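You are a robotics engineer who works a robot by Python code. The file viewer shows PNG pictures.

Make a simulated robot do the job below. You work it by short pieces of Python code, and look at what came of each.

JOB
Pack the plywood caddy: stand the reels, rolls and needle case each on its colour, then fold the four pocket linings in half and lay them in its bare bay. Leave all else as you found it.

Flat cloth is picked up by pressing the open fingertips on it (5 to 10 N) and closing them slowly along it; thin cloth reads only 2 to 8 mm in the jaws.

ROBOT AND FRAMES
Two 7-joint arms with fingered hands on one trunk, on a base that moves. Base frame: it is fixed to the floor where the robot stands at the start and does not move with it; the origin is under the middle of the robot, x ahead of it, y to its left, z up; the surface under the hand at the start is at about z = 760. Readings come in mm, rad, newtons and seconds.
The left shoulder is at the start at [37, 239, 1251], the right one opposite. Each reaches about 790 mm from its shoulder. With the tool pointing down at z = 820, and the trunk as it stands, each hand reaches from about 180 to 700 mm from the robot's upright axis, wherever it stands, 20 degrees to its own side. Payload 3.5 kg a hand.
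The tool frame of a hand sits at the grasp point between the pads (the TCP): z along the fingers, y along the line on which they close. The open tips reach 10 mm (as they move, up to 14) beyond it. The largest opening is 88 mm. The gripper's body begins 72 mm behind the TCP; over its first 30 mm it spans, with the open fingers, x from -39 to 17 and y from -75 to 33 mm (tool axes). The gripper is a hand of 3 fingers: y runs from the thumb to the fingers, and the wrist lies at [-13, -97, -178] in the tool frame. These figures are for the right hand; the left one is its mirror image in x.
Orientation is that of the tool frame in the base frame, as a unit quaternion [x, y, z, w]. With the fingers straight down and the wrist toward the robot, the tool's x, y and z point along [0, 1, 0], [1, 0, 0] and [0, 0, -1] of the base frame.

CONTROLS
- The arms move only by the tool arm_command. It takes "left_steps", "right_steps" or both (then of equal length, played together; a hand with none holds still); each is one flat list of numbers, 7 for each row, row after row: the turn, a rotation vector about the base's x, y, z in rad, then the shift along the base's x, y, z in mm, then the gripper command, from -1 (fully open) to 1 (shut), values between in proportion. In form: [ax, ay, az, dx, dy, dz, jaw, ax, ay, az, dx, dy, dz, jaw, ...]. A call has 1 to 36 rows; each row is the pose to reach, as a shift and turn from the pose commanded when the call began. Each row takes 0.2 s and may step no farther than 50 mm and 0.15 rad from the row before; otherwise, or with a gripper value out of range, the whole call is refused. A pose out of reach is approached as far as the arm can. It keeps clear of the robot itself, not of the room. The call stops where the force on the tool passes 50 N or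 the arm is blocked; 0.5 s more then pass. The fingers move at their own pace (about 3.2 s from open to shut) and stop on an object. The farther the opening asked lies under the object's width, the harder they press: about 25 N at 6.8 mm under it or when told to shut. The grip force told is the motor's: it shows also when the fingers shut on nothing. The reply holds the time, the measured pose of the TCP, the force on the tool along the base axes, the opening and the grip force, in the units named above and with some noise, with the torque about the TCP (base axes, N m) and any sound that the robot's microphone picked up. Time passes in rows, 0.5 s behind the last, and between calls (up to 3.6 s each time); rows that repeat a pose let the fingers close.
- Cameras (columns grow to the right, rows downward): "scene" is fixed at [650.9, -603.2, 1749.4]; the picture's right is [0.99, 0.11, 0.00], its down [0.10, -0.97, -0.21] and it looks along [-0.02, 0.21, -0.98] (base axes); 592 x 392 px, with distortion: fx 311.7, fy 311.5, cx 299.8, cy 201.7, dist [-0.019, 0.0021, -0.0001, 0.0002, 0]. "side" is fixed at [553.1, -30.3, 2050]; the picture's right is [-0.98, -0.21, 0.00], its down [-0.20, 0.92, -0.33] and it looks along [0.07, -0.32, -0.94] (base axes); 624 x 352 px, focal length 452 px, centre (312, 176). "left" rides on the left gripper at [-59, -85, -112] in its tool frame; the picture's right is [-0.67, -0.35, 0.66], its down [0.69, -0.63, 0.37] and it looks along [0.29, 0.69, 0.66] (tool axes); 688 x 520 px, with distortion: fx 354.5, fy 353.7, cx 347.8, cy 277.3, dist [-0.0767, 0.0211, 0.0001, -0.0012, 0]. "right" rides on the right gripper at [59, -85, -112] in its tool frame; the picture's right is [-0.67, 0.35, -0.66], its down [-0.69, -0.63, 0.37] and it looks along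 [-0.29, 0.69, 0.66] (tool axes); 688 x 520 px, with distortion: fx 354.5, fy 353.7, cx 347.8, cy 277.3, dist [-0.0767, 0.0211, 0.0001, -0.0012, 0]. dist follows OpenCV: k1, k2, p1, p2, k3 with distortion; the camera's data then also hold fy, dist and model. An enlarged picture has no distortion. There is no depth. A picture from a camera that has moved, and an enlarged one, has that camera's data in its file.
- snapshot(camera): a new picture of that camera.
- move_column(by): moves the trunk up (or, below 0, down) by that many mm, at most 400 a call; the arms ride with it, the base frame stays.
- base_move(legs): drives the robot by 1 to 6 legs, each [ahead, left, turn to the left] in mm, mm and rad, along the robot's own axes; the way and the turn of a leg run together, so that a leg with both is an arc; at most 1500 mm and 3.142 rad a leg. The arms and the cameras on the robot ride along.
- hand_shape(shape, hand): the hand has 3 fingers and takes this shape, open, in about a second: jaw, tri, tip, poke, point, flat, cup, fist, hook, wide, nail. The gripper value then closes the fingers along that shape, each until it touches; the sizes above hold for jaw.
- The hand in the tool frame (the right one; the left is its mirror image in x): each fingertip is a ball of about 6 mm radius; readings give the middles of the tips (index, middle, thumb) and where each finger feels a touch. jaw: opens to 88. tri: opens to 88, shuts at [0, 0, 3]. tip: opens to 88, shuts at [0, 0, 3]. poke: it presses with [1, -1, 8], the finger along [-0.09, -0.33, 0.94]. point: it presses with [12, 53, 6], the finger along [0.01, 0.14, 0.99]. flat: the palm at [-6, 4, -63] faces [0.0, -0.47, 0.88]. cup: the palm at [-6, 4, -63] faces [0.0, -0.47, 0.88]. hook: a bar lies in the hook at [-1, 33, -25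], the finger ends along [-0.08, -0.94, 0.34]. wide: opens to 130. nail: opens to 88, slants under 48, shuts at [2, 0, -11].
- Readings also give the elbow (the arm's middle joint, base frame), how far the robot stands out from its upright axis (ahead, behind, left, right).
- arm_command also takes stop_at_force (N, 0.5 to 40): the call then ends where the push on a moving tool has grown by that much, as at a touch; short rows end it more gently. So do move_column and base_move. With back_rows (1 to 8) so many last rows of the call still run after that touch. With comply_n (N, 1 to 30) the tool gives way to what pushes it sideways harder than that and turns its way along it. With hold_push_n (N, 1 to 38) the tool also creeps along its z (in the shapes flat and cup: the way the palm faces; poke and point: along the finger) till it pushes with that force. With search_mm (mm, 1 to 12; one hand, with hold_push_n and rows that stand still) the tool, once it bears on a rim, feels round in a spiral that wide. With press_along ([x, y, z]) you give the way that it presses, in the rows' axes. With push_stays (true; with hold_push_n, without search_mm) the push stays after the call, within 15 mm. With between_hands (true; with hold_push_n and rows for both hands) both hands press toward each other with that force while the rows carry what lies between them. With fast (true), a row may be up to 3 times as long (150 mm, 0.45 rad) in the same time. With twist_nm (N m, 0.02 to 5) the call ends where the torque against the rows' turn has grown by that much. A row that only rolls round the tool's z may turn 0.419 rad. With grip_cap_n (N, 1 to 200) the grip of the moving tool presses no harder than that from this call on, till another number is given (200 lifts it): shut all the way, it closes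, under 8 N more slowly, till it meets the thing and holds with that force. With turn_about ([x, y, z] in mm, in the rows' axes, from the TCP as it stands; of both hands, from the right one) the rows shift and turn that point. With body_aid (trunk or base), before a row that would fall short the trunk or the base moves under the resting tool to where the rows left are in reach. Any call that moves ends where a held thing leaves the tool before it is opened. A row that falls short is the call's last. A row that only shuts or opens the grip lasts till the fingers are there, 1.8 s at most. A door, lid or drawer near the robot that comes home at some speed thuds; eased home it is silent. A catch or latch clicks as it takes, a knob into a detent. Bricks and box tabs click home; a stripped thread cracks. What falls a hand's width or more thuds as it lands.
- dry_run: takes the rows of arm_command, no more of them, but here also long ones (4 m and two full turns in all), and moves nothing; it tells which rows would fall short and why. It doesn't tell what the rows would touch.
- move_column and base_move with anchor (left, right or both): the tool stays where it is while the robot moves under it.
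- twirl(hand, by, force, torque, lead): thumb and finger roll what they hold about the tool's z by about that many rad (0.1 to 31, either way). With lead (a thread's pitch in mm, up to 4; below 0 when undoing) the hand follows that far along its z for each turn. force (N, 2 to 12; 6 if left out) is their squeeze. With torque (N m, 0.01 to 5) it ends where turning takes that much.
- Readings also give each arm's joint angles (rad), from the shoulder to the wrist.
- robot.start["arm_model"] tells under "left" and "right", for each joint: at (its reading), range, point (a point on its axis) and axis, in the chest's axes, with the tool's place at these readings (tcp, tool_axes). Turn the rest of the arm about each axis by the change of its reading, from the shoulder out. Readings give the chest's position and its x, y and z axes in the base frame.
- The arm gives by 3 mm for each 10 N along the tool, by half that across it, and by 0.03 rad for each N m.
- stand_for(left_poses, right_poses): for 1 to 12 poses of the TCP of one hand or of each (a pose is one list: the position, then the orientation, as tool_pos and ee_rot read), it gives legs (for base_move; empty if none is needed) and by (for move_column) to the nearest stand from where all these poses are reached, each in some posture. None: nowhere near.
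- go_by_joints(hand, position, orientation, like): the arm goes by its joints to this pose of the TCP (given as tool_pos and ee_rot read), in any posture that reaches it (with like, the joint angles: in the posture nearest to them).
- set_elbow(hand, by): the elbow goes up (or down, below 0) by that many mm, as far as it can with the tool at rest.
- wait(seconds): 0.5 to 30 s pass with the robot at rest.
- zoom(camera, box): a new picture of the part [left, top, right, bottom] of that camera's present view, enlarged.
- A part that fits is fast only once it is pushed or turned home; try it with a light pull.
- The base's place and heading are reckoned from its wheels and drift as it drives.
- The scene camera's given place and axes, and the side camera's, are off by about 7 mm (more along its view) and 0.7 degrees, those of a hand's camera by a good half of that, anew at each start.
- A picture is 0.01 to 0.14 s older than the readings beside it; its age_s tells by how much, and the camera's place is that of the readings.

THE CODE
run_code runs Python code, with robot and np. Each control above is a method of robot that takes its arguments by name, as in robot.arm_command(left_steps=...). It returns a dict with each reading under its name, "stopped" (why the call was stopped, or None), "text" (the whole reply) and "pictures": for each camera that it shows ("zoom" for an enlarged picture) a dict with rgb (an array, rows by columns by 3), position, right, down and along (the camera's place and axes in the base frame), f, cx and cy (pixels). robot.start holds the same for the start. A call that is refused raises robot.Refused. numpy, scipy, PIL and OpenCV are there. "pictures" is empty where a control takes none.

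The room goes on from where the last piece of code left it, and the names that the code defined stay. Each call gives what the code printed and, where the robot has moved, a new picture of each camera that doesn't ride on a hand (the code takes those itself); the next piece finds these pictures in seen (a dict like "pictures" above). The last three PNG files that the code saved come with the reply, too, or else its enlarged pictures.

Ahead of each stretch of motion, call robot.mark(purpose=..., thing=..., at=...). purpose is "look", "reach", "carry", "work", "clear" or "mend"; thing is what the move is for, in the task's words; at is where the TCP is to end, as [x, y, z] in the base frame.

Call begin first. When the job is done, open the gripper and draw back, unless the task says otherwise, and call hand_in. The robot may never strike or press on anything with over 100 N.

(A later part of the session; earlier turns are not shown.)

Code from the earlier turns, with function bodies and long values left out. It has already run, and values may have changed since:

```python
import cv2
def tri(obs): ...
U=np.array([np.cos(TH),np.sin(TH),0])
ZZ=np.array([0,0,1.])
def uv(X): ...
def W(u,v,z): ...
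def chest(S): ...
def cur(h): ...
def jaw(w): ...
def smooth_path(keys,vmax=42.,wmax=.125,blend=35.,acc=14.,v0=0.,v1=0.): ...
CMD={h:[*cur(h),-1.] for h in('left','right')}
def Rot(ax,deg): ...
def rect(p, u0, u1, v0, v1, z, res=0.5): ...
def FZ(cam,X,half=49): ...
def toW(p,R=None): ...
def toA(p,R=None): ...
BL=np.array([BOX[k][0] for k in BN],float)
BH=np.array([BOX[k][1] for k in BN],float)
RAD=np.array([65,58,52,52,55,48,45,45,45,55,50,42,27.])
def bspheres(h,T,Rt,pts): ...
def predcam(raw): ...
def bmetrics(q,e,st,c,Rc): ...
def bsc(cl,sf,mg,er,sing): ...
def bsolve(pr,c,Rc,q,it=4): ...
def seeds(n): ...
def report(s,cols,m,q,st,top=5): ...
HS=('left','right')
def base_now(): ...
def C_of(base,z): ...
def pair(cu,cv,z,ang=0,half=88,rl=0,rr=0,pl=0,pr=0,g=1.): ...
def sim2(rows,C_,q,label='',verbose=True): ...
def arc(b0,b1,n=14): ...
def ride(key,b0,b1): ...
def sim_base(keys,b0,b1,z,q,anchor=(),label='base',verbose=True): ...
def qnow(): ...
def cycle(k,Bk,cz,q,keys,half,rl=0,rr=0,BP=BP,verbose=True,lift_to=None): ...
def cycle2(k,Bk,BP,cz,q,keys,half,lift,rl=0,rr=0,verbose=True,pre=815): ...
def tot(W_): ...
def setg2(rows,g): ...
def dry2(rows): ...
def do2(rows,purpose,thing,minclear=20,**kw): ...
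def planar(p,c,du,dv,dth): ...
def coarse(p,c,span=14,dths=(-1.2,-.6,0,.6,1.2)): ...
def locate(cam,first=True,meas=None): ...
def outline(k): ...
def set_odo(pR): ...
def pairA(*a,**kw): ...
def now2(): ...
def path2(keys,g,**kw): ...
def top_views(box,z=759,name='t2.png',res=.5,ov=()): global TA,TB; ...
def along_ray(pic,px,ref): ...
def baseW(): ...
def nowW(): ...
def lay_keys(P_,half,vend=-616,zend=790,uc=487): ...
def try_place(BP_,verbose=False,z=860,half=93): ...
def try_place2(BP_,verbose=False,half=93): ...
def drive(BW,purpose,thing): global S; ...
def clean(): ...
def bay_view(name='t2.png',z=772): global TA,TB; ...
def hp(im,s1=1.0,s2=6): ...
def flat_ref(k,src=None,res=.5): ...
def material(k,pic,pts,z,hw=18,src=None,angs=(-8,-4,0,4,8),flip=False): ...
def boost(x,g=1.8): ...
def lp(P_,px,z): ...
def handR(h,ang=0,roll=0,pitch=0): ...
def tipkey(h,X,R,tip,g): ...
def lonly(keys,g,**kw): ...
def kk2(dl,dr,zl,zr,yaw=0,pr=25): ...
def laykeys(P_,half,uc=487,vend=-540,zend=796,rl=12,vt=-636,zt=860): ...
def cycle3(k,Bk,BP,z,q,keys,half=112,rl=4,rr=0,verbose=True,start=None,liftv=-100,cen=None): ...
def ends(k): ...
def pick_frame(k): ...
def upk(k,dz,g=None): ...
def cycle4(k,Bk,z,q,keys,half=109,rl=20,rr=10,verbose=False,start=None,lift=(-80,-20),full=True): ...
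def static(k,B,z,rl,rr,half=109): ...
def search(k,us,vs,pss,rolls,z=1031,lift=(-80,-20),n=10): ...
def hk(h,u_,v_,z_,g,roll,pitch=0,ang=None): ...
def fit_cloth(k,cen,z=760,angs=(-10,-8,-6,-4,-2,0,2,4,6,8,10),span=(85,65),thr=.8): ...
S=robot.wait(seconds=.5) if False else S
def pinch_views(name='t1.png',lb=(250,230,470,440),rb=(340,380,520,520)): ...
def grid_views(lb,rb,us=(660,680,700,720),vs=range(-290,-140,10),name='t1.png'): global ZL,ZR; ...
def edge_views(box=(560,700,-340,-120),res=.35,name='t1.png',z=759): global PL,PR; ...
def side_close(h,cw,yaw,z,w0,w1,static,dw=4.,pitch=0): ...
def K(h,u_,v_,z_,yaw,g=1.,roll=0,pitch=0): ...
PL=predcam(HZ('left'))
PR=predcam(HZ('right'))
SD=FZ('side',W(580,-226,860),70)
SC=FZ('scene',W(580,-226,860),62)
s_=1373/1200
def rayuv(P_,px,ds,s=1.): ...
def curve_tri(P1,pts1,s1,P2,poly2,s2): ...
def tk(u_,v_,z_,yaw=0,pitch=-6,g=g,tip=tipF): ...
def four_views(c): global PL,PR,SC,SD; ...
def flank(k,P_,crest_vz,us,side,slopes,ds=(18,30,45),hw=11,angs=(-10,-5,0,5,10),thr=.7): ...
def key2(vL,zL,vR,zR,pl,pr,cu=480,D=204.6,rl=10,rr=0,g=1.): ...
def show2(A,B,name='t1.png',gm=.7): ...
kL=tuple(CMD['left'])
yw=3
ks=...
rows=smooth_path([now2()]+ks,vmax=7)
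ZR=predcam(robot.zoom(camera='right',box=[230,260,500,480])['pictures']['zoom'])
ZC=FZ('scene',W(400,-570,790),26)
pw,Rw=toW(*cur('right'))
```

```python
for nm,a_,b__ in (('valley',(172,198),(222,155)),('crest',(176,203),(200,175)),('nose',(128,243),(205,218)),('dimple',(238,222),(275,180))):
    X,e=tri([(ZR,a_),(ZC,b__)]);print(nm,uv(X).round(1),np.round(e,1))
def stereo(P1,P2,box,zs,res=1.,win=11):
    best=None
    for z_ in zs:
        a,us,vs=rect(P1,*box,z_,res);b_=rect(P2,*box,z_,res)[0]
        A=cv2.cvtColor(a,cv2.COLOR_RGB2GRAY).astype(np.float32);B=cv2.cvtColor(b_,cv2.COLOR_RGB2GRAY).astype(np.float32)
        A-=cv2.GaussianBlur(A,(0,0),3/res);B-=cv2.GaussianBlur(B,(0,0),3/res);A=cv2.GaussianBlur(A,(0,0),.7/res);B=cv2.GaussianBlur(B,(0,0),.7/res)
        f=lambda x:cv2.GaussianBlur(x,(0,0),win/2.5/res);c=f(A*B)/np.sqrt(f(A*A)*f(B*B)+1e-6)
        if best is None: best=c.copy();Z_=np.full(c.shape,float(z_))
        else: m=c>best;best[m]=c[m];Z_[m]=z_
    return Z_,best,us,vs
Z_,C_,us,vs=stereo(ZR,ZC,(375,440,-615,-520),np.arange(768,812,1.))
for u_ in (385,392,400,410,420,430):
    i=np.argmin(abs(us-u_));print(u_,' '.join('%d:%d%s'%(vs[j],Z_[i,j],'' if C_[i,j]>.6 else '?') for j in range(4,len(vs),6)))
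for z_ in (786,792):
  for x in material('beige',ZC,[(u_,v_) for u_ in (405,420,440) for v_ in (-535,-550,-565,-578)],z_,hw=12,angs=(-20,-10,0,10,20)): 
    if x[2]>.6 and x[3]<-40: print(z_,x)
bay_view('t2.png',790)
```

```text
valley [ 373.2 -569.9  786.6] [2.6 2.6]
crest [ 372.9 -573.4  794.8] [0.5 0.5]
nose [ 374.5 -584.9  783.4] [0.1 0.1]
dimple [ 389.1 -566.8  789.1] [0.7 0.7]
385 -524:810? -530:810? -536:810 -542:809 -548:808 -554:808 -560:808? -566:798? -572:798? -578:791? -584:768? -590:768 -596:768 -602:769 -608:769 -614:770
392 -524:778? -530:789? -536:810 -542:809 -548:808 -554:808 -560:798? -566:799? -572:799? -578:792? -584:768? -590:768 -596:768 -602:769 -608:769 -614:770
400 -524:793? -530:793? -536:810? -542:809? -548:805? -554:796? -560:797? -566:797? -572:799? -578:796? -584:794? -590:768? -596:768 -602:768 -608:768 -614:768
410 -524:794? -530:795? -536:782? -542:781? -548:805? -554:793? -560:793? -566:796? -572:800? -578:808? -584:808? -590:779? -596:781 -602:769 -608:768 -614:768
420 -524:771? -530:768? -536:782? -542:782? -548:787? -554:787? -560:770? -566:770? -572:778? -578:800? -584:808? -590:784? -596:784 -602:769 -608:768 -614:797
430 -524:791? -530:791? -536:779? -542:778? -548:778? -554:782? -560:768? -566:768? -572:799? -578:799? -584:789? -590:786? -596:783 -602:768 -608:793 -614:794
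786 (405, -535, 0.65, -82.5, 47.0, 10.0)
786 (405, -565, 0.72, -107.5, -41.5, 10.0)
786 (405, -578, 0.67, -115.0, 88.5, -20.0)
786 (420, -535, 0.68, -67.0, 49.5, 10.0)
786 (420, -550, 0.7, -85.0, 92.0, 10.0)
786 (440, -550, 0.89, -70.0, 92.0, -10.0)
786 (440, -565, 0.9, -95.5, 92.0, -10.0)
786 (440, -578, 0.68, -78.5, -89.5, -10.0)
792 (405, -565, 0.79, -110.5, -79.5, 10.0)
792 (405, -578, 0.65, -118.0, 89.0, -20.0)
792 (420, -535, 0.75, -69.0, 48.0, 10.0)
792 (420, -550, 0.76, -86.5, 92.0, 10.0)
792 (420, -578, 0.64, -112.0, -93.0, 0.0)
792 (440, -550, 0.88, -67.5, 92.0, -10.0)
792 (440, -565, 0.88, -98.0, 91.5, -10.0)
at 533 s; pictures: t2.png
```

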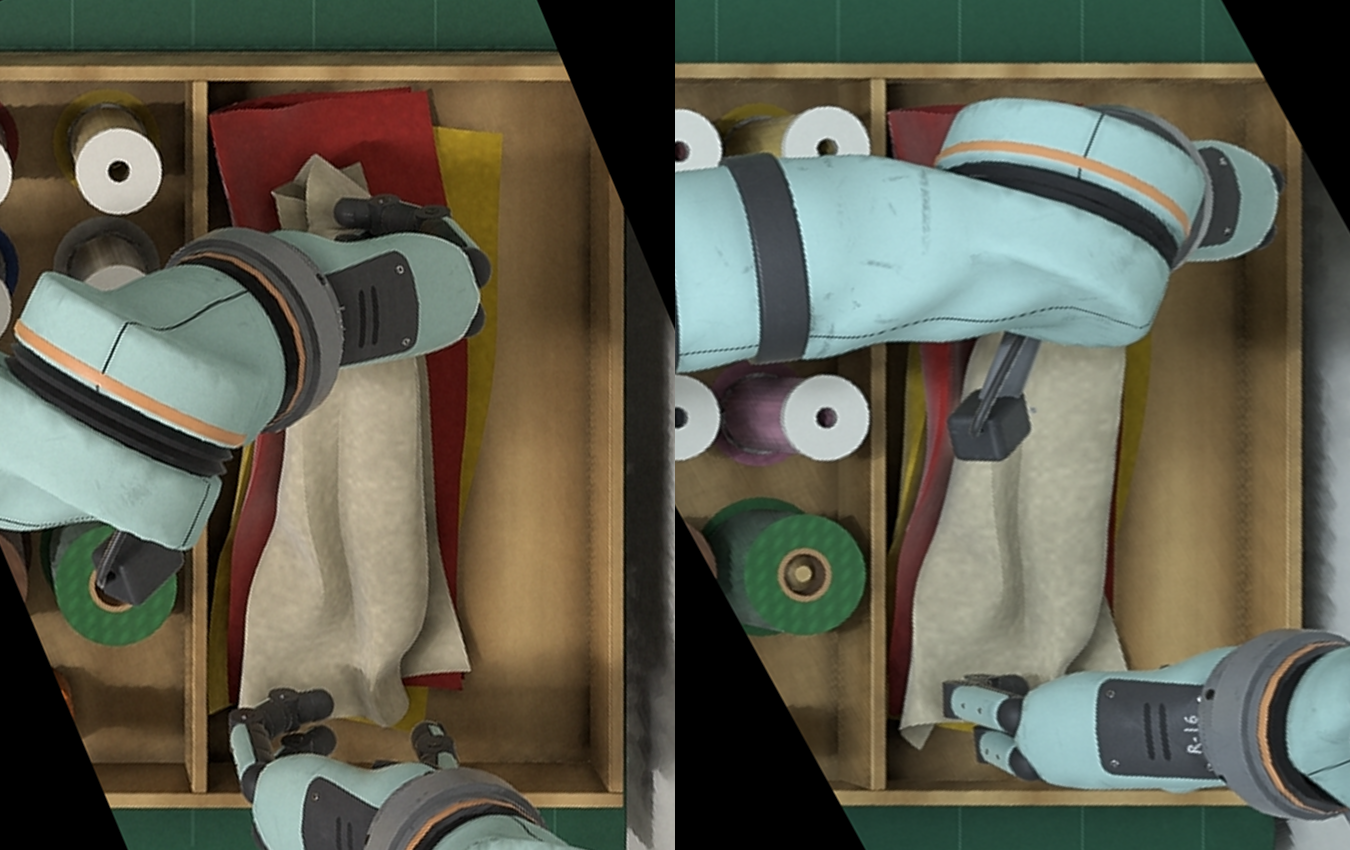

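```python
kL=tuple(CMD['left']);yw=2
for pt in (10,14,18):
    q,w=sim2(smooth_path([now2(),[kL,K('right',393,-575,791,yw,jaw(18),0,pt)]],vmax=10),chest(S),qnow(),'p%d'%pt)
pt=16
ks=[[kL,K('right',393,-574,818,yw,jaw(19),0,pt+2)],[kL,K('right',393,-575,791,yw,jaw(18),0,pt)]]
rows=smooth_path([now2()]+ks,vmax=8)
r=do2(rows,'mend','beige pocket lining',minclear=20)
ZR=predcam(robot.zoom(camera='right',box=[250,260,440,420])['pictures']['zoom']);ZC=FZ('scene',W(400,-580,790),22);show2(ZR,ZC)
pw,Rw=toW(*cur('right'));print([uv(pw+Rw@np.array(t)).round(1) for t in S['right_fingertips']])
```

```text
p10      n 4 cl -12 self 81 mg 0.54 er 0.0 sg 1.32 v 0.09 L [1.47, 0.52, -0.68, 1.09, 1.35, -1.29, 0.28] [ 502. -186.  951.] R [1.51, 0.47, -0.75, 0.92, 2.32, -2.23, -0.86] [ 119. -576.  955.]
p14      n 4 cl 1 self 79 mg 0.60 er 0.0 sg 1.32 v 0.07 L [1.47, 0.52, -0.68, 1.09, 1.35, -1.29, 0.28] [ 502. -186.  951.] R [1.5, 0.48, -0.77, 0.99, 2.26, -2.21, -0.83] [ 116. -578.  954.]
p18      n 4 cl 15 self 78 mg 0.61 er 0.0 sg 1.32 v 0.06 L [1.47, 0.52, -0.68, 1.09, 1.35, -1.29, 0.28] [ 502. -186.  951.] R [1.49, 0.48, -0.79, 1.05, 2.2, -2.19, -0.79] [ 114. -579.  953.]
mend     n 6 cl 8 self 79 mg 0.59 er 0.0 sg 1.32 v 0.07 L [1.47, 0.52, -0.68, 1.09, 1.35, -1.29, 0.28] [ 502. -186.  951.] R [1.5, 0.48, -0.78, 1.02, 2.23, -2.2, -0.81] [ 115. -579.  954.]
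NOT RUN
[array([ 371.9, -545.8,  809.9]), array([ 385.2, -545.2,  810.9]), array([ 378.6, -583.4,  827.7])]
at 533 s; pictures: t1.png
```

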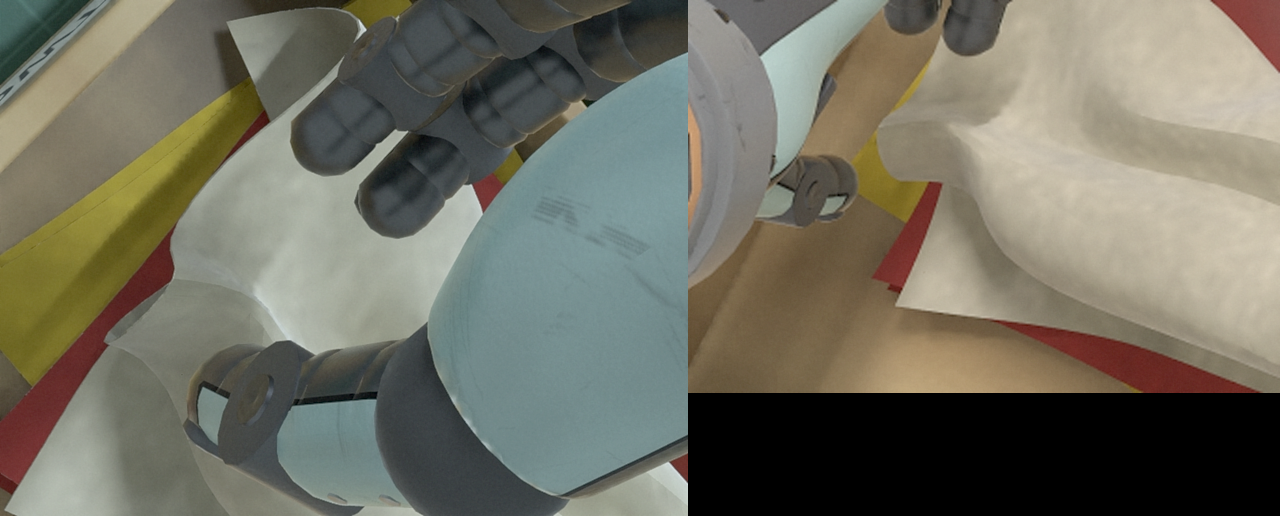

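```python
pt=21
ks=[[kL,K('right',393,-574,818,yw,jaw(19),0,pt+1)],[kL,K('right',393,-576,790.5,yw,jaw(18),0,pt)]]
rows=smooth_path([now2()]+ks,vmax=8)
r=do2(rows,'mend','beige pocket lining',minclear=20)
ZR=predcam(robot.zoom(camera='right',box=[250,260,440,420])['pictures']['zoom']);ZC=FZ('scene',W(400,-580,790),22);show2(ZR,ZC)
pw,Rw=toW(*cur('right'));print([uv(pw+Rw@np.array(t)).round(1) for t in S['right_fingertips']])
```

```text
mend     n 6 cl 25 self 75 mg 0.61 er 0.0 sg 1.32 v 0.05 L [1.47, 0.52, -0.68, 1.09, 1.35, -1.29, 0.28] [ 502. -186.  951.] R [1.49, 0.49, -0.8, 1.09, 2.16, -2.18, -0.77] [ 113. -580.  953.]
t=535.1 stopped=None
 left tcp(uvz) [ 568.3 -573.7  842.2] cmd [ 568.2 -573.   843.1] F(uvz) [-0.9  0.8 -0.2] gap 0.0 grip 25.3 elbow [ 499.1 -183.   954. ] q [1.47, 0.529, -0.679, 1.098, 1.356, -1.299, 0.281] tips [[-6.4, 8.6, 3.6], [8.6, -7.7, 0.0], [-4.3, -1.0, 0.4]]
 right tcp(uvz) [ 382.9 -584.   790.7] cmd [ 382.7 -583.7  791.6] F(uvz) [ 0.2 -0.1  1. ] gap 16.4 grip 0.0 elbow [ 109. -579.  956.] q [1.501, 0.487, -0.813, 1.087, 2.168, -2.185, -0.768] tips [[4.3, 13.8, 2.9], [-9.2, 14.8, 2.9], [-0.4, -14.2, 2.8]]
  >> left joints allow a turn about the tool's z of: [0.698, -1.396]
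  >> right joints allow a turn about the tool's z of: [3.665, -1.222]
[array([ 388.5, -564.6,  782. ]), array([ 401.9, -563.1,  781.6]), array([ 394.2, -590.5,  792. ])]
at 535 s; pictures: scene, side, t1.png
```

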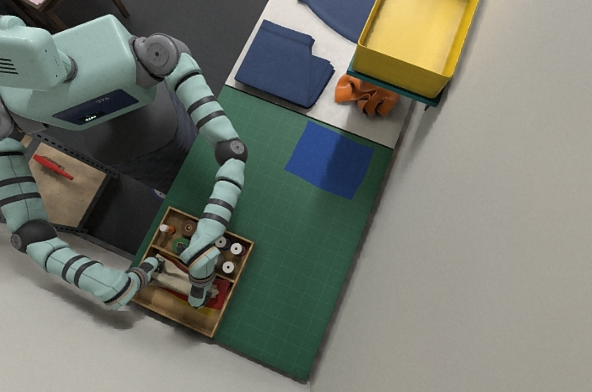

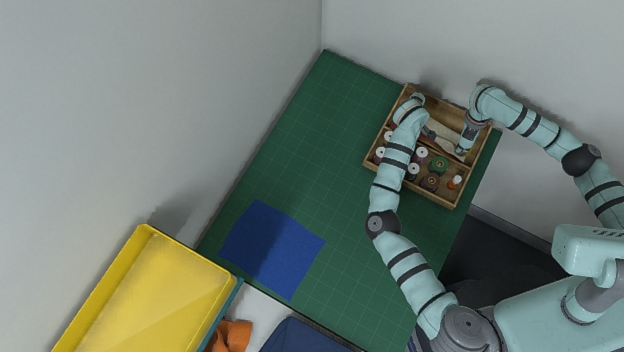

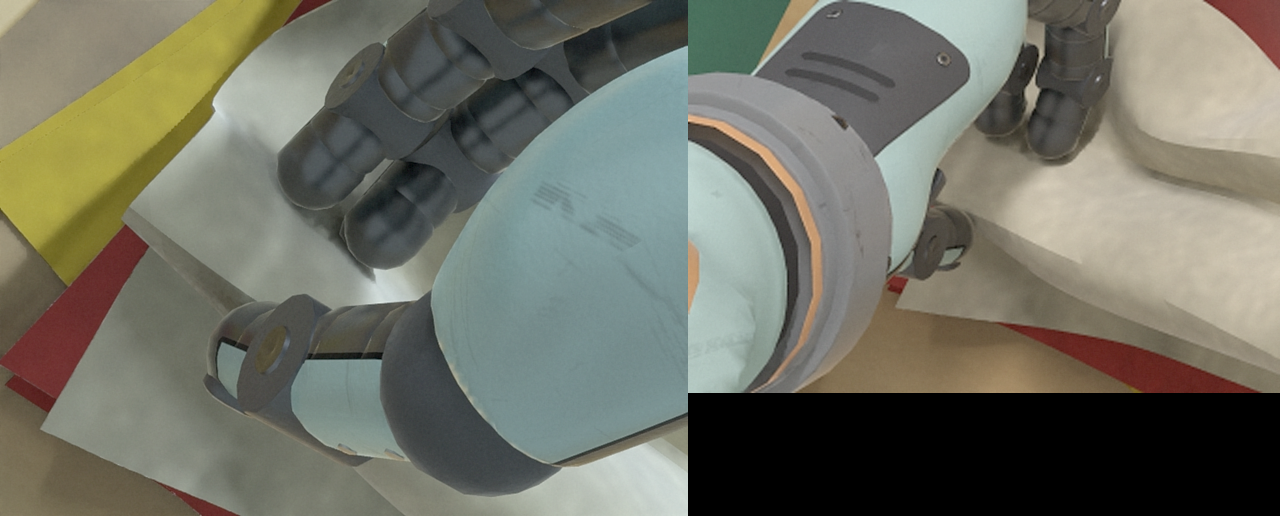

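```python
kL=tuple(CMD['left'])
for yw,rl,pt in [(-25,30,6),(-30,25,6),(-30,32,3),(-35,25,3),(-40,22,2),(-40,28,0),(-20,25,10),(-20,35,8),(-15,30,12)]:
    k=K('right',393,-578,784,yw,jaw(28),rl,pt);pw,Rw=toW(k[0],k[1])
    q,w=sim2(smooth_path([now2(),[kL,upk(k,25)],[kL,k]],vmax=10),chest(S),qnow(),'%d %d %d'%(yw,rl,pt))
    print('     ',[uv(pw+Rw@np.array(t)).round(1).tolist() for t in ((5,20,3),(-9,20,3),(0,-20,2.5))])
```

```text
-25 30 6 n 9 cl 12 self 87 mg 0.76 er 0.0 sg 1.24 v 0.10 L [1.47, 0.52, -0.68, 1.09, 1.35, -1.29, 0.29] [ 502. -186.  951.] R [1.05, 0.61, -0.45, 1.61, 1.69, -1.58, -0.85] [   8. -589.  860.]
      [[398.6, -559.3, 776.8], [409.9, -563.7, 783.8], [385.6, -596.8, 783.9]]
-30 25 6 n 9 cl 13 self 87 mg 0.75 er 0.0 sg 1.23 v 0.09 L [1.47, 0.52, -0.68, 1.09, 1.35, -1.29, 0.29] [ 502. -186.  951.] R [1.1, 0.63, -0.5, 1.58, 1.7, -1.59, -0.7] [  15. -594.  872.]
      [[399.9, -559.6, 777.1], [411.2, -565.4, 783.0], [383.9, -596.0, 783.8]]
-30 32 3 n 9 cl 13 self 88 mg 0.76 er 0.0 sg 1.23 v 0.11 L [1.47, 0.52, -0.68, 1.09, 1.35, -1.29, 0.29] [ 502. -186.  951.] R [1.0, 0.61, -0.43, 1.66, 1.61, -1.49, -0.81] [  -3. -585.  850.]
      [[400.6, -559.6, 777.8], [411.0, -565.2, 785.2], [384.1, -596.1, 782.9]]
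-35 25 3 n 9 cl 12 self 87 mg 0.75 er 0.0 sg 1.22 v 0.10 L [1.47, 0.52, -0.68, 1.09, 1.35, -1.29, 0.29] [ 502. -186.  951.] R [1.07, 0.63, -0.49, 1.61, 1.65, -1.53, -0.64] [   7. -593.  866.]
      [[401.6, -560.0, 778.1], [412.2, -567.0, 784.0], [382.3, -595.1, 782.8]]
-40 22 2 n10 cl 11 self 86 mg 0.75 er 0.0 sg 1.21 v 0.09 L [1.47, 0.52, -0.68, 1.09, 1.35, -1.29, 0.29] [ 502. -186.  951.] R [1.08, 0.64, -0.51, 1.61, 1.64, -1.51, -0.52] [   8. -595.  870.]
      [[403.1, -560.6, 778.7], [413.1, -568.8, 783.9], [380.8, -594.0, 782.4]]
-40 28 0 n10 cl 14 self 87 mg 0.76 er 0.0 sg 1.22 v 0.10 L [1.47, 0.52, -0.68, 1.09, 1.35, -1.29, 0.29] [ 502. -186.  951.] R [1.0, 0.63, -0.46, 1.69, 1.54, -1.44, -0.59] [  -6. -587.  852.]
      [[403.6, -560.7, 779.0], [413.0, -568.7, 785.6], [381.0, -594.1, 781.8]]
-20 25 10 n 8 cl 11 self 87 mg 0.75 er 0.0 sg 1.24 v 0.10 L [1.47, 0.52, -0.68, 1.09, 1.35, -1.29, 0.29] [ 502. -186.  951.] R [1.14, 0.61, -0.52, 1.52, 1.79, -1.7, -0.84] [  26. -595.  880.]
      [[396.4, -559.2, 775.8], [408.7, -562.5, 781.6], [387.1, -597.2, 785.2]]
-20 35 8 n 9 cl 13 self 88 mg 0.76 er 0.0 sg 1.24 v 0.11 L [1.47, 0.52, -0.68, 1.09, 1.35, -1.29, 0.29] [ 502. -186.  951.] R [1.01, 0.6, -0.42, 1.63, 1.68, -1.58, -1.0] [   3. -584.  851.]
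      [[397.3, -559.3, 775.9], [408.4, -562.1, 783.9], [387.5, -597.4, 784.8]]
-15 30 12 n 8 cl 13 self 87 mg 0.76 er 0.0 sg 1.25 v 0.11 L [1.47, 0.52, -0.68, 1.09, 1.35, -1.29, 0.29] [ 502. -186.  951.] R [1.1, 0.6, -0.48, 1.56, 1.77, -1.69, -0.98] [  20. -591.  870.]
      [[395.1, -559.4, 774.9], [407.1, -561.1, 781.7], [389.0, -597.7, 786.0]]
at 535 s; pictures: none, as the robot has not moved
```

```python
print(RAD); print(np.c_[BL,BH])
def why(row,q0=None):
    c,Rc=chest(S);q={h:np.array((q0 or qnow())[h])[None] for h in HS}
    q2,e,st=bsolve({h:(row[j][0],row[j][1][None]) for j,h in enumerate(HS)},c,Rc,q,25)
    for h in HS:
        Pw=bspheres(h,*st[h]);p=uv(Pw)[:,:,None,:];d=(np.linalg.norm(np.maximum(np.maximum(BL-p,p-BH),0),axis=3)-RAD[None,:,None])[0]
        o=np.dstack(np.unravel_index(np.argsort(d.ravel())[:4],d.shape))[0]
        print(h,[(int(i),int(j),round(float(d[i,j])),uv(Pw)[0,i].round().tolist()) for i,j in o])
why([kL,K('right',393,-578,784,-40,jaw(28),28,0)]);why([kL,K('right',393,-578,784,-40,jaw(28),22,2)]);why(now2())
```

```text
[65. 58. 52. 52. 55. 48. 45. 45. 45. 55. 50. 42. 27.]
[[  297.  -679.   700.   934.   118.   759.]
 [  297.   118.   700.   934.  1200.   810.]
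 [  340.  -667.   757.   634.  -367.   795.]
 [-2000.  -900.     0.  2000.  -690.  3000.]
 [  950. -2000.     0.  1200.  2000.  3000.]
 [  714.   103.  1040.   950.  1200.  1300.]
 [ -900.  -690.     0.  -390.  -300.  2000.]
 [  358.  -448.   757.   383.  -423.   831.]
 [  476.  -482.   757.   616.  -388.   824.]
 [  405.  -490.   757.   456.  -380.   804.]]
left [(12, 8, 95, [492.0, -476.0, 946.0]), (10, 8, 98, [563.0, -498.0, 972.0]), (11, 8, 100, [563.0, -507.0, 963.0]), (12, 9, 119, [492.0, -476.0, 946.0])]
right [(9, 3, 25, [264.0, -610.0, 948.0]), (8, 3, 39, [210.0, -606.0, 929.0]), (10, 3, 41, [302.0, -599.0, 909.0]), (7, 3, 43, [156.0, -602.0, 911.0])]
left [(12, 8, 95, [492.0, -476.0, 946.0]), (10, 8, 98, [563.0, -498.0, 972.0]), (11, 8, 100, [563.0, -507.0, 963.0]), (12, 9, 119, [492.0, -476.0, 946.0])]
right [(9, 3, 18, [281.0, -617.0, 958.0]), (8, 3, 32, [227.0, -613.0, 941.0]), (10, 3, 35, [315.0, -605.0, 916.0]), (7, 3, 36, [172.0, -609.0, 924.0])]
left [(12, 8, 95, [492.0, -476.0, 946.0]), (10, 8, 98, [563.0, -498.0, 972.0]), (11, 8, 100, [563.0, -507.0, 963.0]), (12, 9, 119, [492.0, -476.0, 946.0])]
right [(9, 3, 25, [396.0, -610.0, 992.0]), (12, 3, 35, [324.0, -628.0, 935.0]), (8, 3, 41, [339.0, -604.0, 984.0]), (10, 3, 45, [395.0, -595.0, 939.0])]
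at 535 s; pictures: none, as the robot has not moved
```

```python
kL=tuple(CMD['left'])
ks=[[kL,K('right',393,-570,808,-4,jaw(24),3,22)],[kL,K('right',394,-566,815,-22,jaw(32),18,16)],[kL,K('right',394,-575,808,-40,jaw(33),28,1)],[kL,K('right',394,-576,783.5,-40,jaw(33),28,0)]]
rows=smooth_path([now2()]+ks,vmax=12)
r=do2(rows,'mend','beige pocket lining',minclear=18)
ZR=predcam(robot.zoom(camera='right',box=[230,240,470,440])['pictures']['zoom']);ZC=FZ('scene',W(400,-580,790),22);show2(ZR,ZC)
pw,Rw=toW(*cur('right'));print([uv(pw+Rw@np.array(t)).round(1) for t in S['right_fingertips']])
```

```text
mend     n11 cl 27 self 78 mg 0.72 er 0.0 sg 1.22 v 0.09 L [1.47, 0.52, -0.68, 1.09, 1.35, -1.29, 0.29] [ 502. -186.  951.] R [1.0, 0.62, -0.46, 1.69, 1.53, -1.44, -0.59] [  -5. -587.  852.]
t=537.9 stopped=None
 left tcp(uvz) [ 568.  -573.8  842.2] cmd [ 568.2 -573.   843.1] F(uvz) [-1.3  0.3 -0.5] gap 0.0 grip 25.1 elbow [ 499.1 -183.   953. ] q [1.47, 0.529, -0.679, 1.098, 1.358, -1.299, 0.281] tips [[-6.4, 8.6, 3.6], [8.6, -7.7, 0.0], [-4.3, -1.0, 0.4]]
 right tcp(uvz) [ 383.1 -583.9  784.4] cmd [ 383.7 -583.7  784.6] F(uvz) [ 0.3 -0.3  1.8] gap 31.5 grip 0.1 elbow [  -7.6 -583.5  850. ] q [1.0, 0.614, -0.447, 1.696, 1.525, -1.454, -0.578] tips [[5.2, 22.2, 3.1], [-9.3, 21.6, 3.2], [-0.1, -22.5, 3.0]]
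  >> left joints allow a turn about the tool's z of: [0.698, -1.745]
  >> right joints allow a turn about the tool's z of: [1.745, -3.84]
[array([ 405.3, -557.2,  778.2]), array([ 414.8, -565.9,  785. ]), array([ 380.1, -594.4,  780.6])]
at 538 s; pictures: scene, side, t1.png
```

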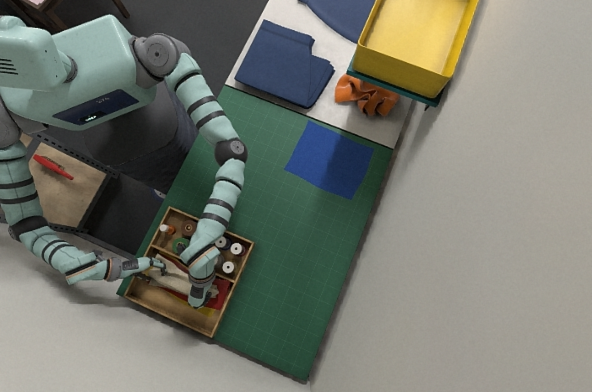

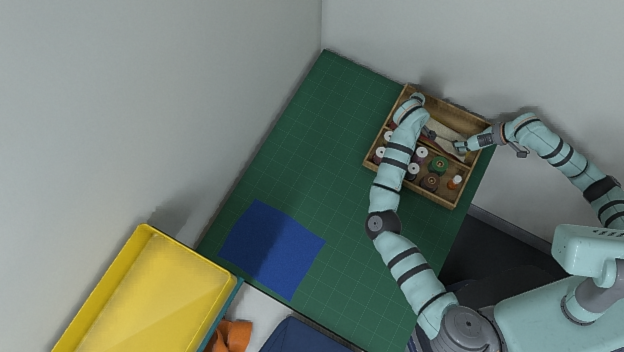

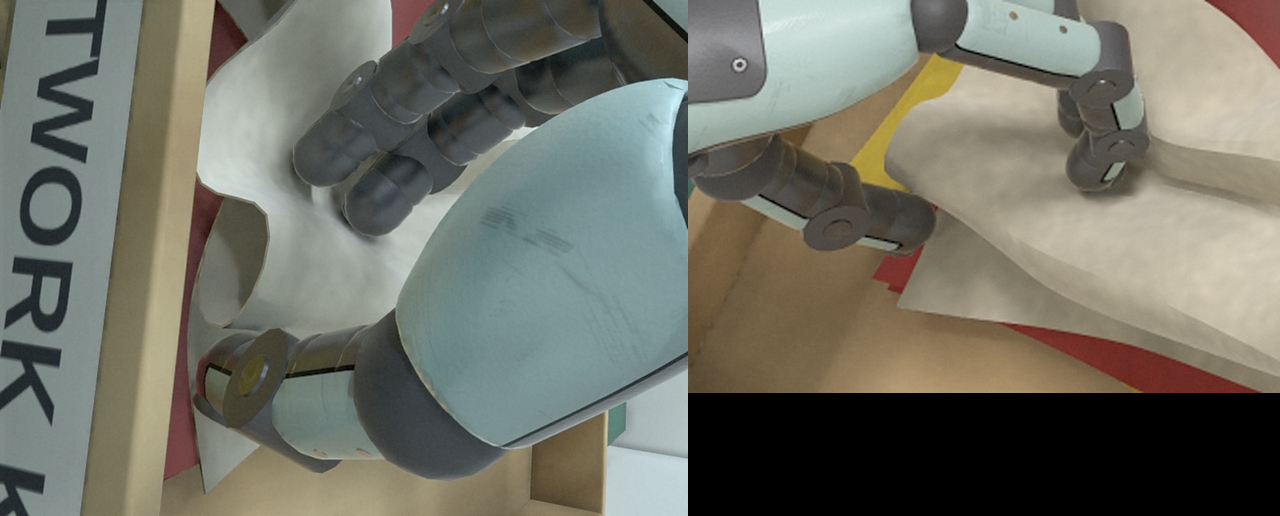

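```python
kL=tuple(CMD['left'])
k1=K('right',398,-576,783.5,-40,jaw(33),28,0)
rows=[[kL,k1],[kL,upk(k1,0,jaw(28))],[kL,upk(k1,0,jaw(22))],[kL,upk(k1,0,jaw(16))],[kL,upk(k1,0,1.)],[kL,upk(k1,0,1.)]]
r=do2(rows,'mend','beige pocket lining',minclear=18)
ZR=predcam(robot.zoom(camera='right',box=[230,240,470,440])['pictures']['zoom']);ZC=FZ('scene',W(400,-580,790),22);show2(ZR,ZC)
pw,Rw=toW(*cur('right'));print([uv(pw+Rw@np.array(t)).round(1) for t in S['right_fingertips']])
```

```text
mend     n 6 cl 27 self 123 mg 0.79 er 0.0 sg 1.26 v 0.02 L [1.47, 0.52, -0.68, 1.09, 1.35, -1.29, 0.28] [ 502. -186.  951.] R [1.01, 0.61, -0.45, 1.67, 1.52, -1.45, -0.59] [   0. -584.  850.]
t=540.0 stopped=None
 left tcp(uvz) [ 567.9 -573.9  842.1] cmd [ 568.2 -573.   843.1] F(uvz) [-2.   0.2 -0.9] gap 0.0 grip 24.6 elbow [ 499.1 -183.   953. ] q [1.47, 0.529, -0.679, 1.098, 1.358, -1.299, 0.281] tips [[-6.4, 8.6, 3.6], [8.6, -7.7, 0.0], [-4.3, -1.0, 0.4]]
 right tcp(uvz) [ 387.5 -584.1  784.1] cmd [ 387.7 -583.8  784.6] F(uvz) [ 0.6 -0.6  0.8] gap 9.4 grip 25.4 elbow [  -3.5 -583.3  851. ] q [1.011, 0.606, -0.452, 1.679, 1.522, -1.45, -0.583] tips [[4.6, 8.6, 2.1], [-9.0, 8.4, 2.1], [1.1, -2.4, -0.8]]
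  >> left_mean force: [-1.37, 0.72, -0.61]
  >> right_mean force: [-0.12, -0.4, 0.45]
  >> left joints allow a turn about the tool's z of: [0.698, -1.745]
  >> right joints allow a turn about the tool's z of: [1.745, -3.84]
[array([ 401.1, -567.7,  779. ]), array([ 410.1, -575.6,  785.4]), array([ 395.3, -577.3,  783.2])]
at 540 s; pictures: scene, side, t1.png
```

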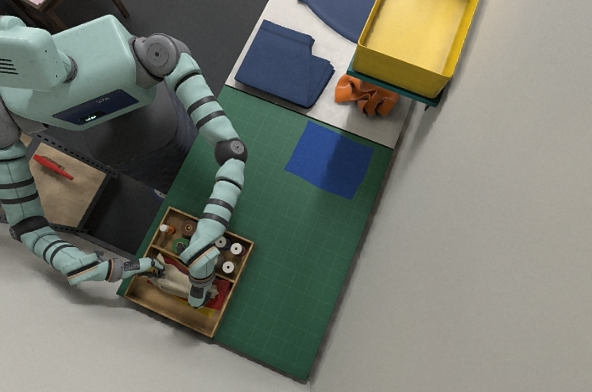

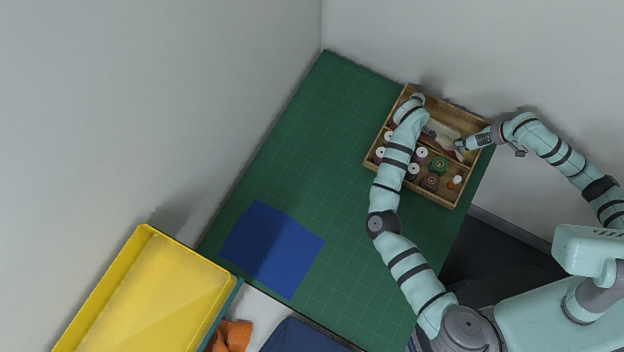

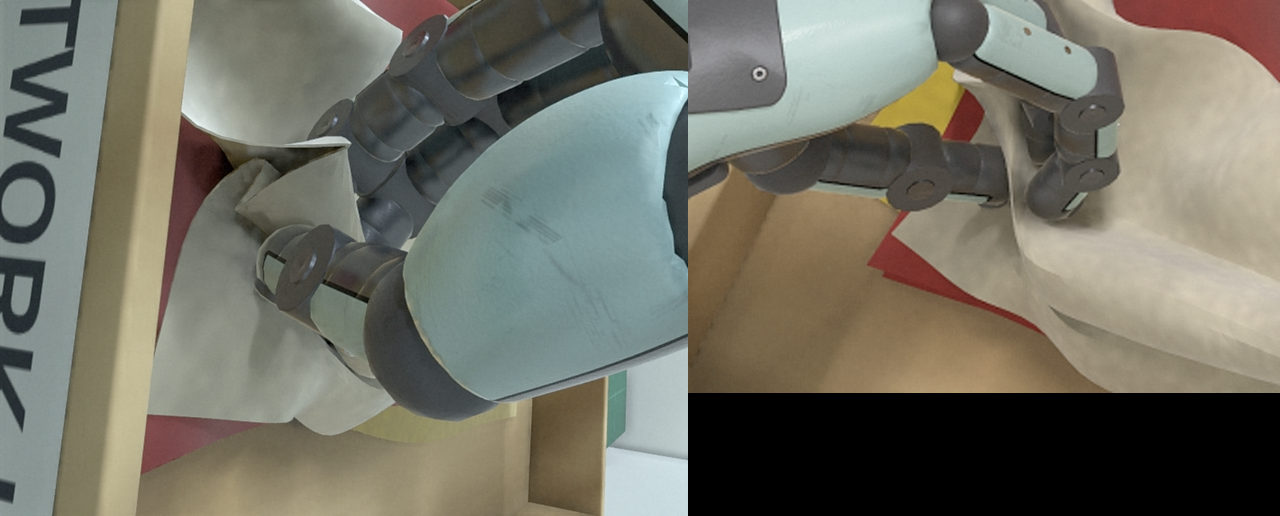

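```python
R0=handR('right',-40,28,0);sgU=1. if uv(Rot(U,10)@np.array([0,0,-1.]))[1]<0 else -1.
def key3(vL,zL,vR,zR,pl,th,cu=482,D=191,rl=10,g=1.,yawR=0):
    du=np.sqrt(D**2-(vL-vR)**2-(zL-zR)**2);a=np.degrees(np.arctan2(vL-vR,du))
    return [K('left',cu+du/2,vL,zL,a,g,rl,pl),toA(W(cu-du/2,vR,zR),Rot(U,sgU*th)@Rot(ZZ,yawR)@R0)+(g,)]
ks=[key3(-565,852,-577,815,6,3,cu=487,D=190,rl=6),key3(-590,885,-595,868,16,14,cu=485),key3(-628,902,-630,898,26,28,cu=484)]
rows=path2(ks,1.,vmax=14)
q,w=sim2(rows,chest(S),qnow(),'lift');why(rows[-1],q)
ks2=[ks[-1],key3(-632,878,-634,872,28,30),key3(-610,852,-612,846,22,24),key3(-578,822,-578,818,13,12),key3(-548,800,-548,800,4,0)]
q,w=sim2(smooth_path(ks2,vmax=12),chest(S),q,'lay')
```

```text
lift     n11 cl 14 self 98 mg 0.69 er 0.0 sg 1.11 v 0.07 L [1.49, 0.45, -0.61, 1.01, 1.19, -0.88, 0.05] [ 489. -204.  952.] R [1.23, 0.76, -0.51, 1.82, 1.42, -1.69, -0.49] [  10. -621.  921.]
left [(12, 8, 110, [491.0, -510.0, 958.0]), (11, 3, 111, [559.0, -537.0, 991.0]), (10, 3, 115, [559.0, -525.0, 996.0]), (7, 8, 125, [527.0, -367.0, 993.0])]
right [(4, 3, 14, [10.0, -621.0, 921.0]), (5, 3, 29, [60.0, -613.0, 948.0]), (6, 3, 39, [110.0, -606.0, 975.0]), (7, 3, 47, [160.0, -598.0, 1002.0])]
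lay      n13 cl 15 self 98 mg 0.67 er 0.0 sg 1.12 v 0.05 L [1.39, 0.53, -0.71, 1.14, 1.3, -1.23, 0.18] [ 502. -172.  928.] R [1.01, 0.64, -0.48, 1.81, 1.51, -1.48, -0.45] [  -6. -588.  853.]
at 540 s; pictures: none, as the robot has not moved
```

```python
def key4(vL,zL,vR,zR,pl,o,cu=484,D=191,rl=10,g=1.):
    du=np.sqrt(D**2-(vL-vR)**2-(zL-zR)**2);a=np.degrees(np.arctan2(vL-vR,du))
    return [K('left',cu+du/2,vL,zL,a,g,rl,pl),K('right',cu-du/2,vR,zR,o[0],g,o[1],o[2])]
for o in [(-25,12,32),(-25,18,30),(-20,10,36),(-30,15,32),(-15,8,38),(-35,18,28)]:
    om=tuple((np.array(o)+[-40,28,0])/2+[0,0,3])
    ks=[key4(-565,852,-577,815,6,(-38,26,5),cu=487,D=190,rl=6),key4(-590,885,-595,868,16,om,cu=485),key4(-628,902,-630,898,26,o)]
    rows=path2(ks,1.,vmax=14);q,w=sim2(rows,chest(S),qnow(),str(o))
```

```text
(-25, 12, 32) n11 cl 19 self 80 mg 0.70 er 0.0 sg 1.18 v 0.07 L [1.49, 0.45, -0.61, 1.01, 1.19, -0.88, 0.05] [ 489. -204.  952.] R [1.62, 0.66, -0.78, 1.27, 2.05, -2.16, -0.4] [  88. -609. 1007.]
(-25, 18, 30) n11 cl 17 self 85 mg 0.71 er 0.0 sg 1.17 v 0.07 L [1.49, 0.45, -0.61, 1.01, 1.19, -0.88, 0.05] [ 489. -204.  952.] R [1.55, 0.7, -0.71, 1.38, 1.98, -2.08, -0.47] [  72. -616.  992.]
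(-20, 10, 36) n11 cl 19 self 77 mg 0.65 er 0.0 sg 1.18 v 0.08 L [1.49, 0.45, -0.61, 1.01, 1.19, -0.88, 0.05] [ 489. -204.  952.] R [1.65, 0.65, -0.82, 1.26, 2.07, -2.21, -0.43] [  95. -605. 1012.]
(-30, 15, 32) n11 cl 18 self 80 mg 0.71 er 0.0 sg 1.17 v 0.07 L [1.49, 0.45, -0.61, 1.01, 1.19, -0.88, 0.05] [ 489. -204.  952.] R [1.6, 0.68, -0.77, 1.33, 1.99, -2.12, -0.34] [  83. -612. 1002.]
(-15, 8, 38) n11 cl 20 self 76 mg 0.61 er 0.0 sg 1.19 v 0.08 L [1.49, 0.45, -0.61, 1.01, 1.19, -0.88, 0.05] [ 489. -204.  952.] R [1.66, 0.64, -0.84, 1.24, 2.09, -2.25, -0.47] [ 100. -603. 1015.]
(-35, 18, 28) n11 cl 16 self 84 mg 0.71 er 0.0 sg 1.16 v 0.07 L [1.49, 0.45, -0.61, 1.01, 1.19, -0.88, 0.05] [ 489. -204.  952.] R [1.55, 0.7, -0.72, 1.38, 1.94, -2.05, -0.31] [  72. -616.  993.]
at 540 s; pictures: none, as the robot has not moved
```

```python
ks=[key4(-563,852,-571,818,6,(-35,25,9),cu=487,D=190,rl=6),key4(-582,890,-578,880,14,(-22,12,28),cu=485),key4(-628,902,-630,898,26,(-18,6,39))]
rows=path2(ks,1.,vmax=14)
r=do2(rows,'carry','beige pocket lining',minclear=20)
four_views((480,-620,850))
```

```text
carry    n12 cl 23 self 73 mg 0.60 er 0.0 sg 1.21 v 0.09 L [1.49, 0.44, -0.6, 1.01, 1.19, -0.89, 0.04] [ 488. -204.  951.] R [1.69, 0.62, -0.88, 1.19, 2.11, -2.27, -0.4] [ 107. -599. 1021.]
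t=543.5 stopped=None
 left tcp(uvz) [ 567.5 -642.1  902.7] cmd [ 567.6 -641.   903.1] F(uvz) [-2.2  0.6 -0.4] gap 0.0 grip 25.3 elbow [ 484.9 -201.9  953. ] q [1.487, 0.449, -0.59, 1.026, 1.183, -0.892, 0.051] tips [[-6.4, 8.6, 3.6], [8.3, -9.1, -0.5], [-5.4, -1.4, -0.3]]
 right tcp(uvz) [ 376.8 -638.1  899.3] cmd [ 376.6 -637.5  899.1] F(uvz) [2.9 1.5 0.7] gap 5.6 grip 25.2 elbow [ 102.  -597.8 1024. ] q [1.696, 0.62, -0.883, 1.201, 2.112, -2.265, -0.393] tips [[4.3, 7.8, 2.6], [-8.2, 7.5, 1.1], [2.1, -4.0, -0.4]]
  >> left joints allow a turn about the tool's z of: [0.524, -1.396]
  >> right joints allow a turn about the tool's z of: [3.316, -1.047]
at 544 s; pictures: scene, side, t0.png, t1.png, t2.png
```

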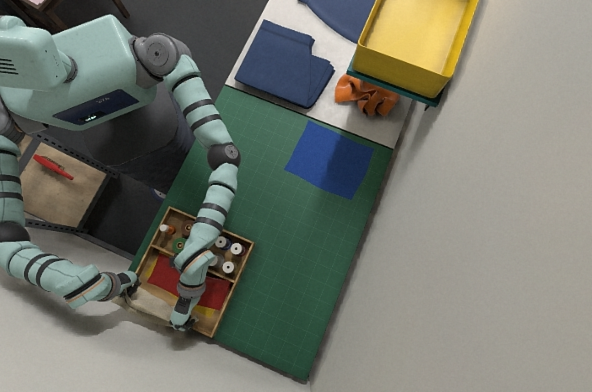

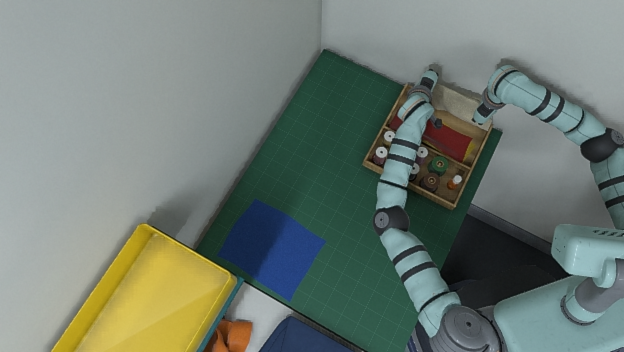

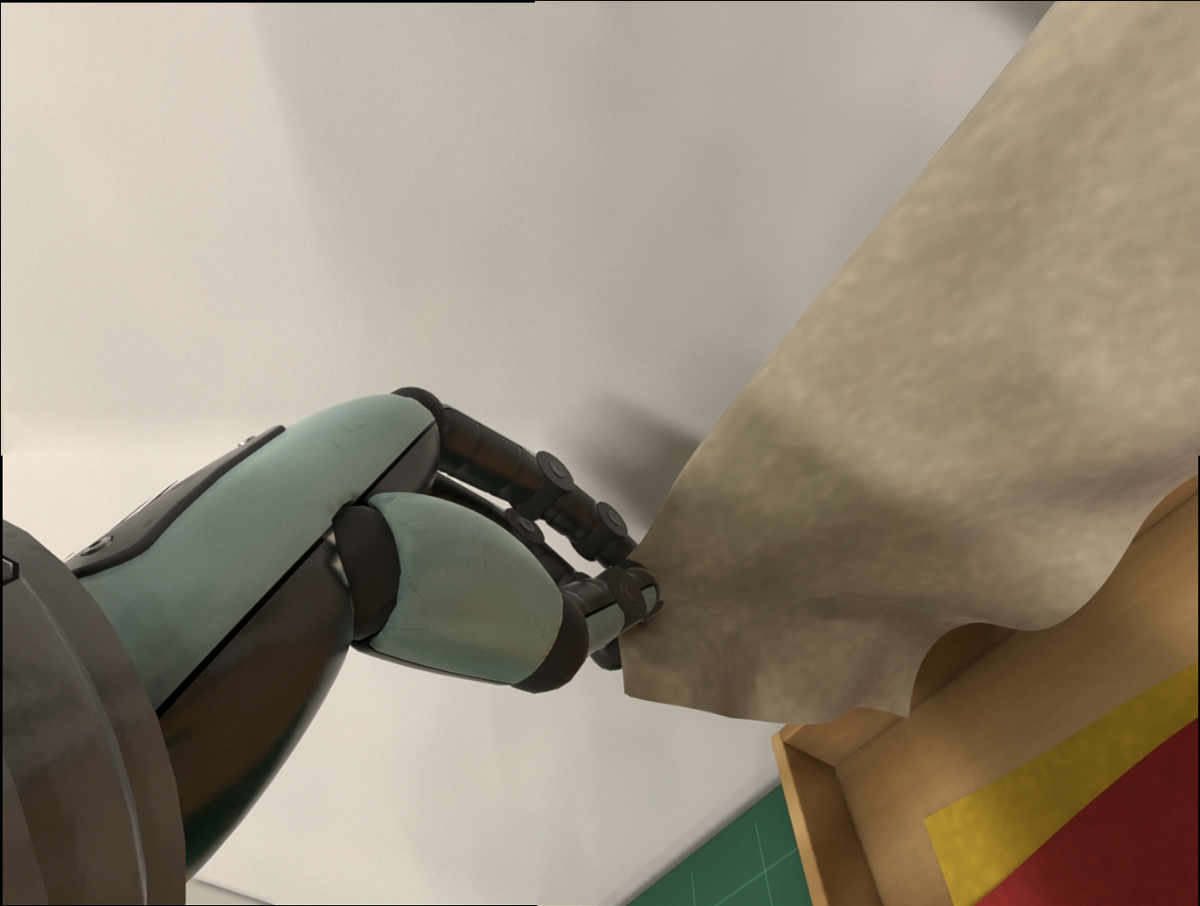

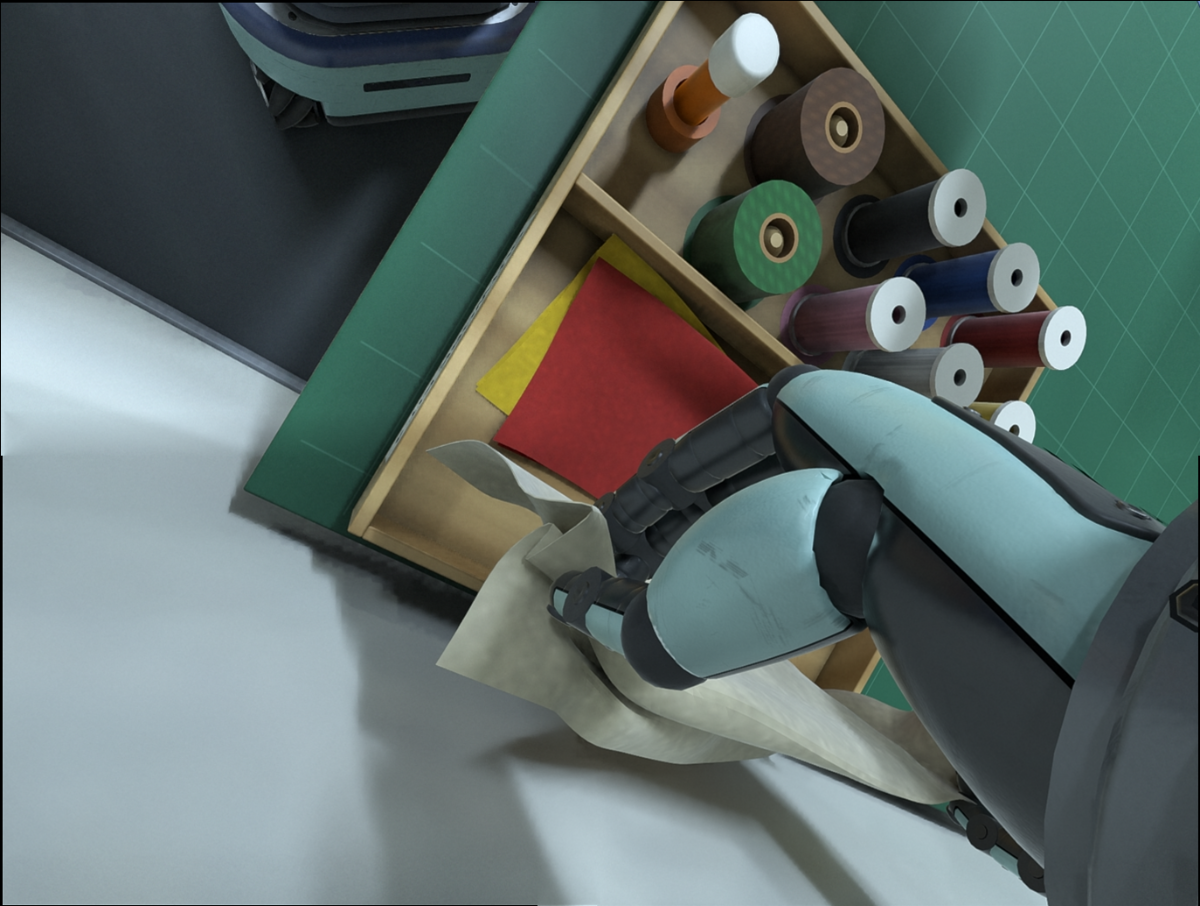

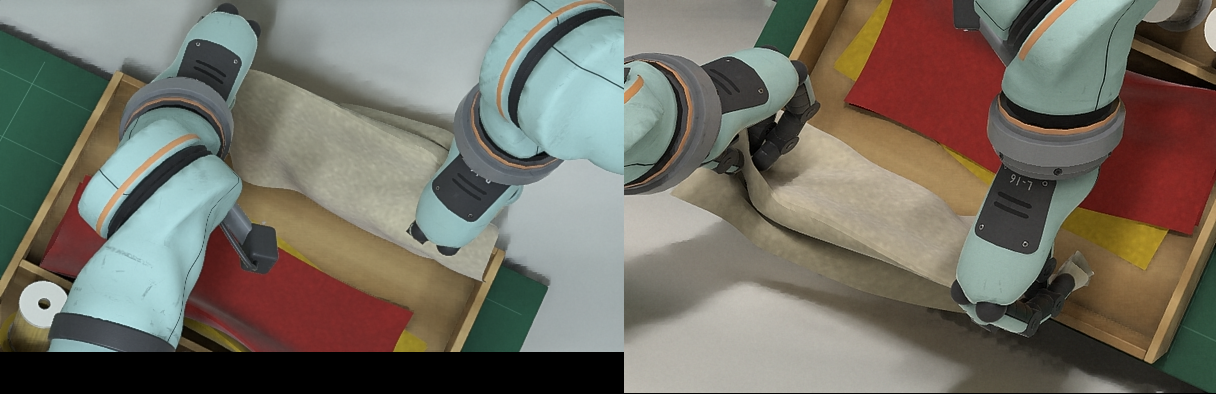

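```python
A_,e=tri([(PR,[427*s_,450*s_]),(SD,[485,281])]);print('+v near corner',uv(A_),e)
B_,e=tri([(PR,[437*s_,665*s_]),(SC,[671-624,194])]);print('-v near corner',uv(B_),e)
edgeC=[(812-624,124),(860-624,154),(910-624,178),(940-624,200),(958-624,217),(976-624,214)]
print(np.round(curve_tri(SD,[(420,254),(380,238),(340,216),(300,193),(270,187),(240,184)],1,SC,edgeC,1),1).tolist())
print(np.round(curve_tri(PL,[(1199,478),(1140,525),(1100,590),(1040,630),(970,624)],s_,SD,[(420,254),(380,238),(340,216),(300,193),(270,187),(240,184)],1),1).tolist())
print(rayuv(PL,(908,716),(190,210,230,250),s_))
print([uv(k_[0]) for k_ in nowW()])
```

```text
+v near corner [ 345.6 -624.7  818.1] [1.1973031750855307, 1.1973031750856138]
-v near corner [ 363.7 -662.1  897.9] [0.6000743531991493, 0.6000743531993715]
[[394.1, -614.3, 832.1, 0.0], [420.6, -622.2, 815.8, 0.1], [451.1, -621.7, 820.3, 0.1], [481.4, -630.4, 810.9, 0.0], [500.2, -626.7, 809.3, 1.4], [513.0, -615.8, 826.9, 10.4]]
[[477.1, -633.7, 805.0, 0.1], [493.3, -623.0, 817.4, 0.1], [509.4, -621.3, 810.8, 0.0], [520.3, -599.7, 839.5, 0.0], [520.2, -577.1, 877.7, 0.0]]
[[565.0, -621.0, 815.0], [572.0, -633.0, 801.0], [579.0, -645.0, 786.0], [586.0, -657.0, 771.0]]
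[array([ 579.5, -628. ,  902. ]), array([ 388.5, -630. ,  898. ])]
at 544 s; pictures: none, as the robot has not moved
```

```python
ks=[key4(-632,886,-638,858,28,(-16,4,48),cu=492,D=190),key4(-623,869,-631,839,26,(-16,4,46),cu=494,D=190),key4(-592,838,-598,820,17,(-16,4,36),cu=494,D=190)]
rows=path2(ks,1.,vmax=11)
r=do2(rows,'carry','beige pocket lining',minclear=20)
four_views((480,-590,810))
```

```text
carry    n10 cl 38 self 56 mg 0.60 er 0.0 sg 1.27 v 0.05 L [1.41, 0.48, -0.63, 1.07, 1.19, -0.99, 0.09] [ 494. -185.  930.] R [1.56, 0.52, -0.88, 1.2, 1.95, -2.13, -0.45] [ 114. -586.  973.]
t=546.1 stopped=None
 left tcp(uvz) [ 578.  -605.8  838.6] cmd [ 577.6 -605.3  839.1] F(uvz) [-2.3 -0.6  0.6] gap 0.0 grip 25.2 elbow [ 490.6 -182.5  931. ] q [1.403, 0.487, -0.627, 1.077, 1.187, -0.997, 0.094] tips [[-6.4, 8.6, 3.6], [8.3, -9.1, -0.5], [-5.4, -1.4, -0.3]]
 right tcp(uvz) [ 388.7 -606.   820.9] cmd [ 388.5 -605.9  821.1] F(uvz) [ 1.1 -0.2  0.5] gap 5.6 grip 25.4 elbow [ 109.7 -585.   976. ] q [1.566, 0.525, -0.888, 1.203, 1.96, -2.129, -0.45] tips [[4.3, 7.8, 2.6], [-8.2, 6.6, 2.0], [2.1, -4.0, -0.4]]
  >> left joints allow a turn about the tool's z of: [0.698, -1.222]
  >> right joints allow a turn about the tool's z of: [3.491, -0.873]
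at 546 s; pictures: scene, side, t0.png, t1.png, t2.png
```

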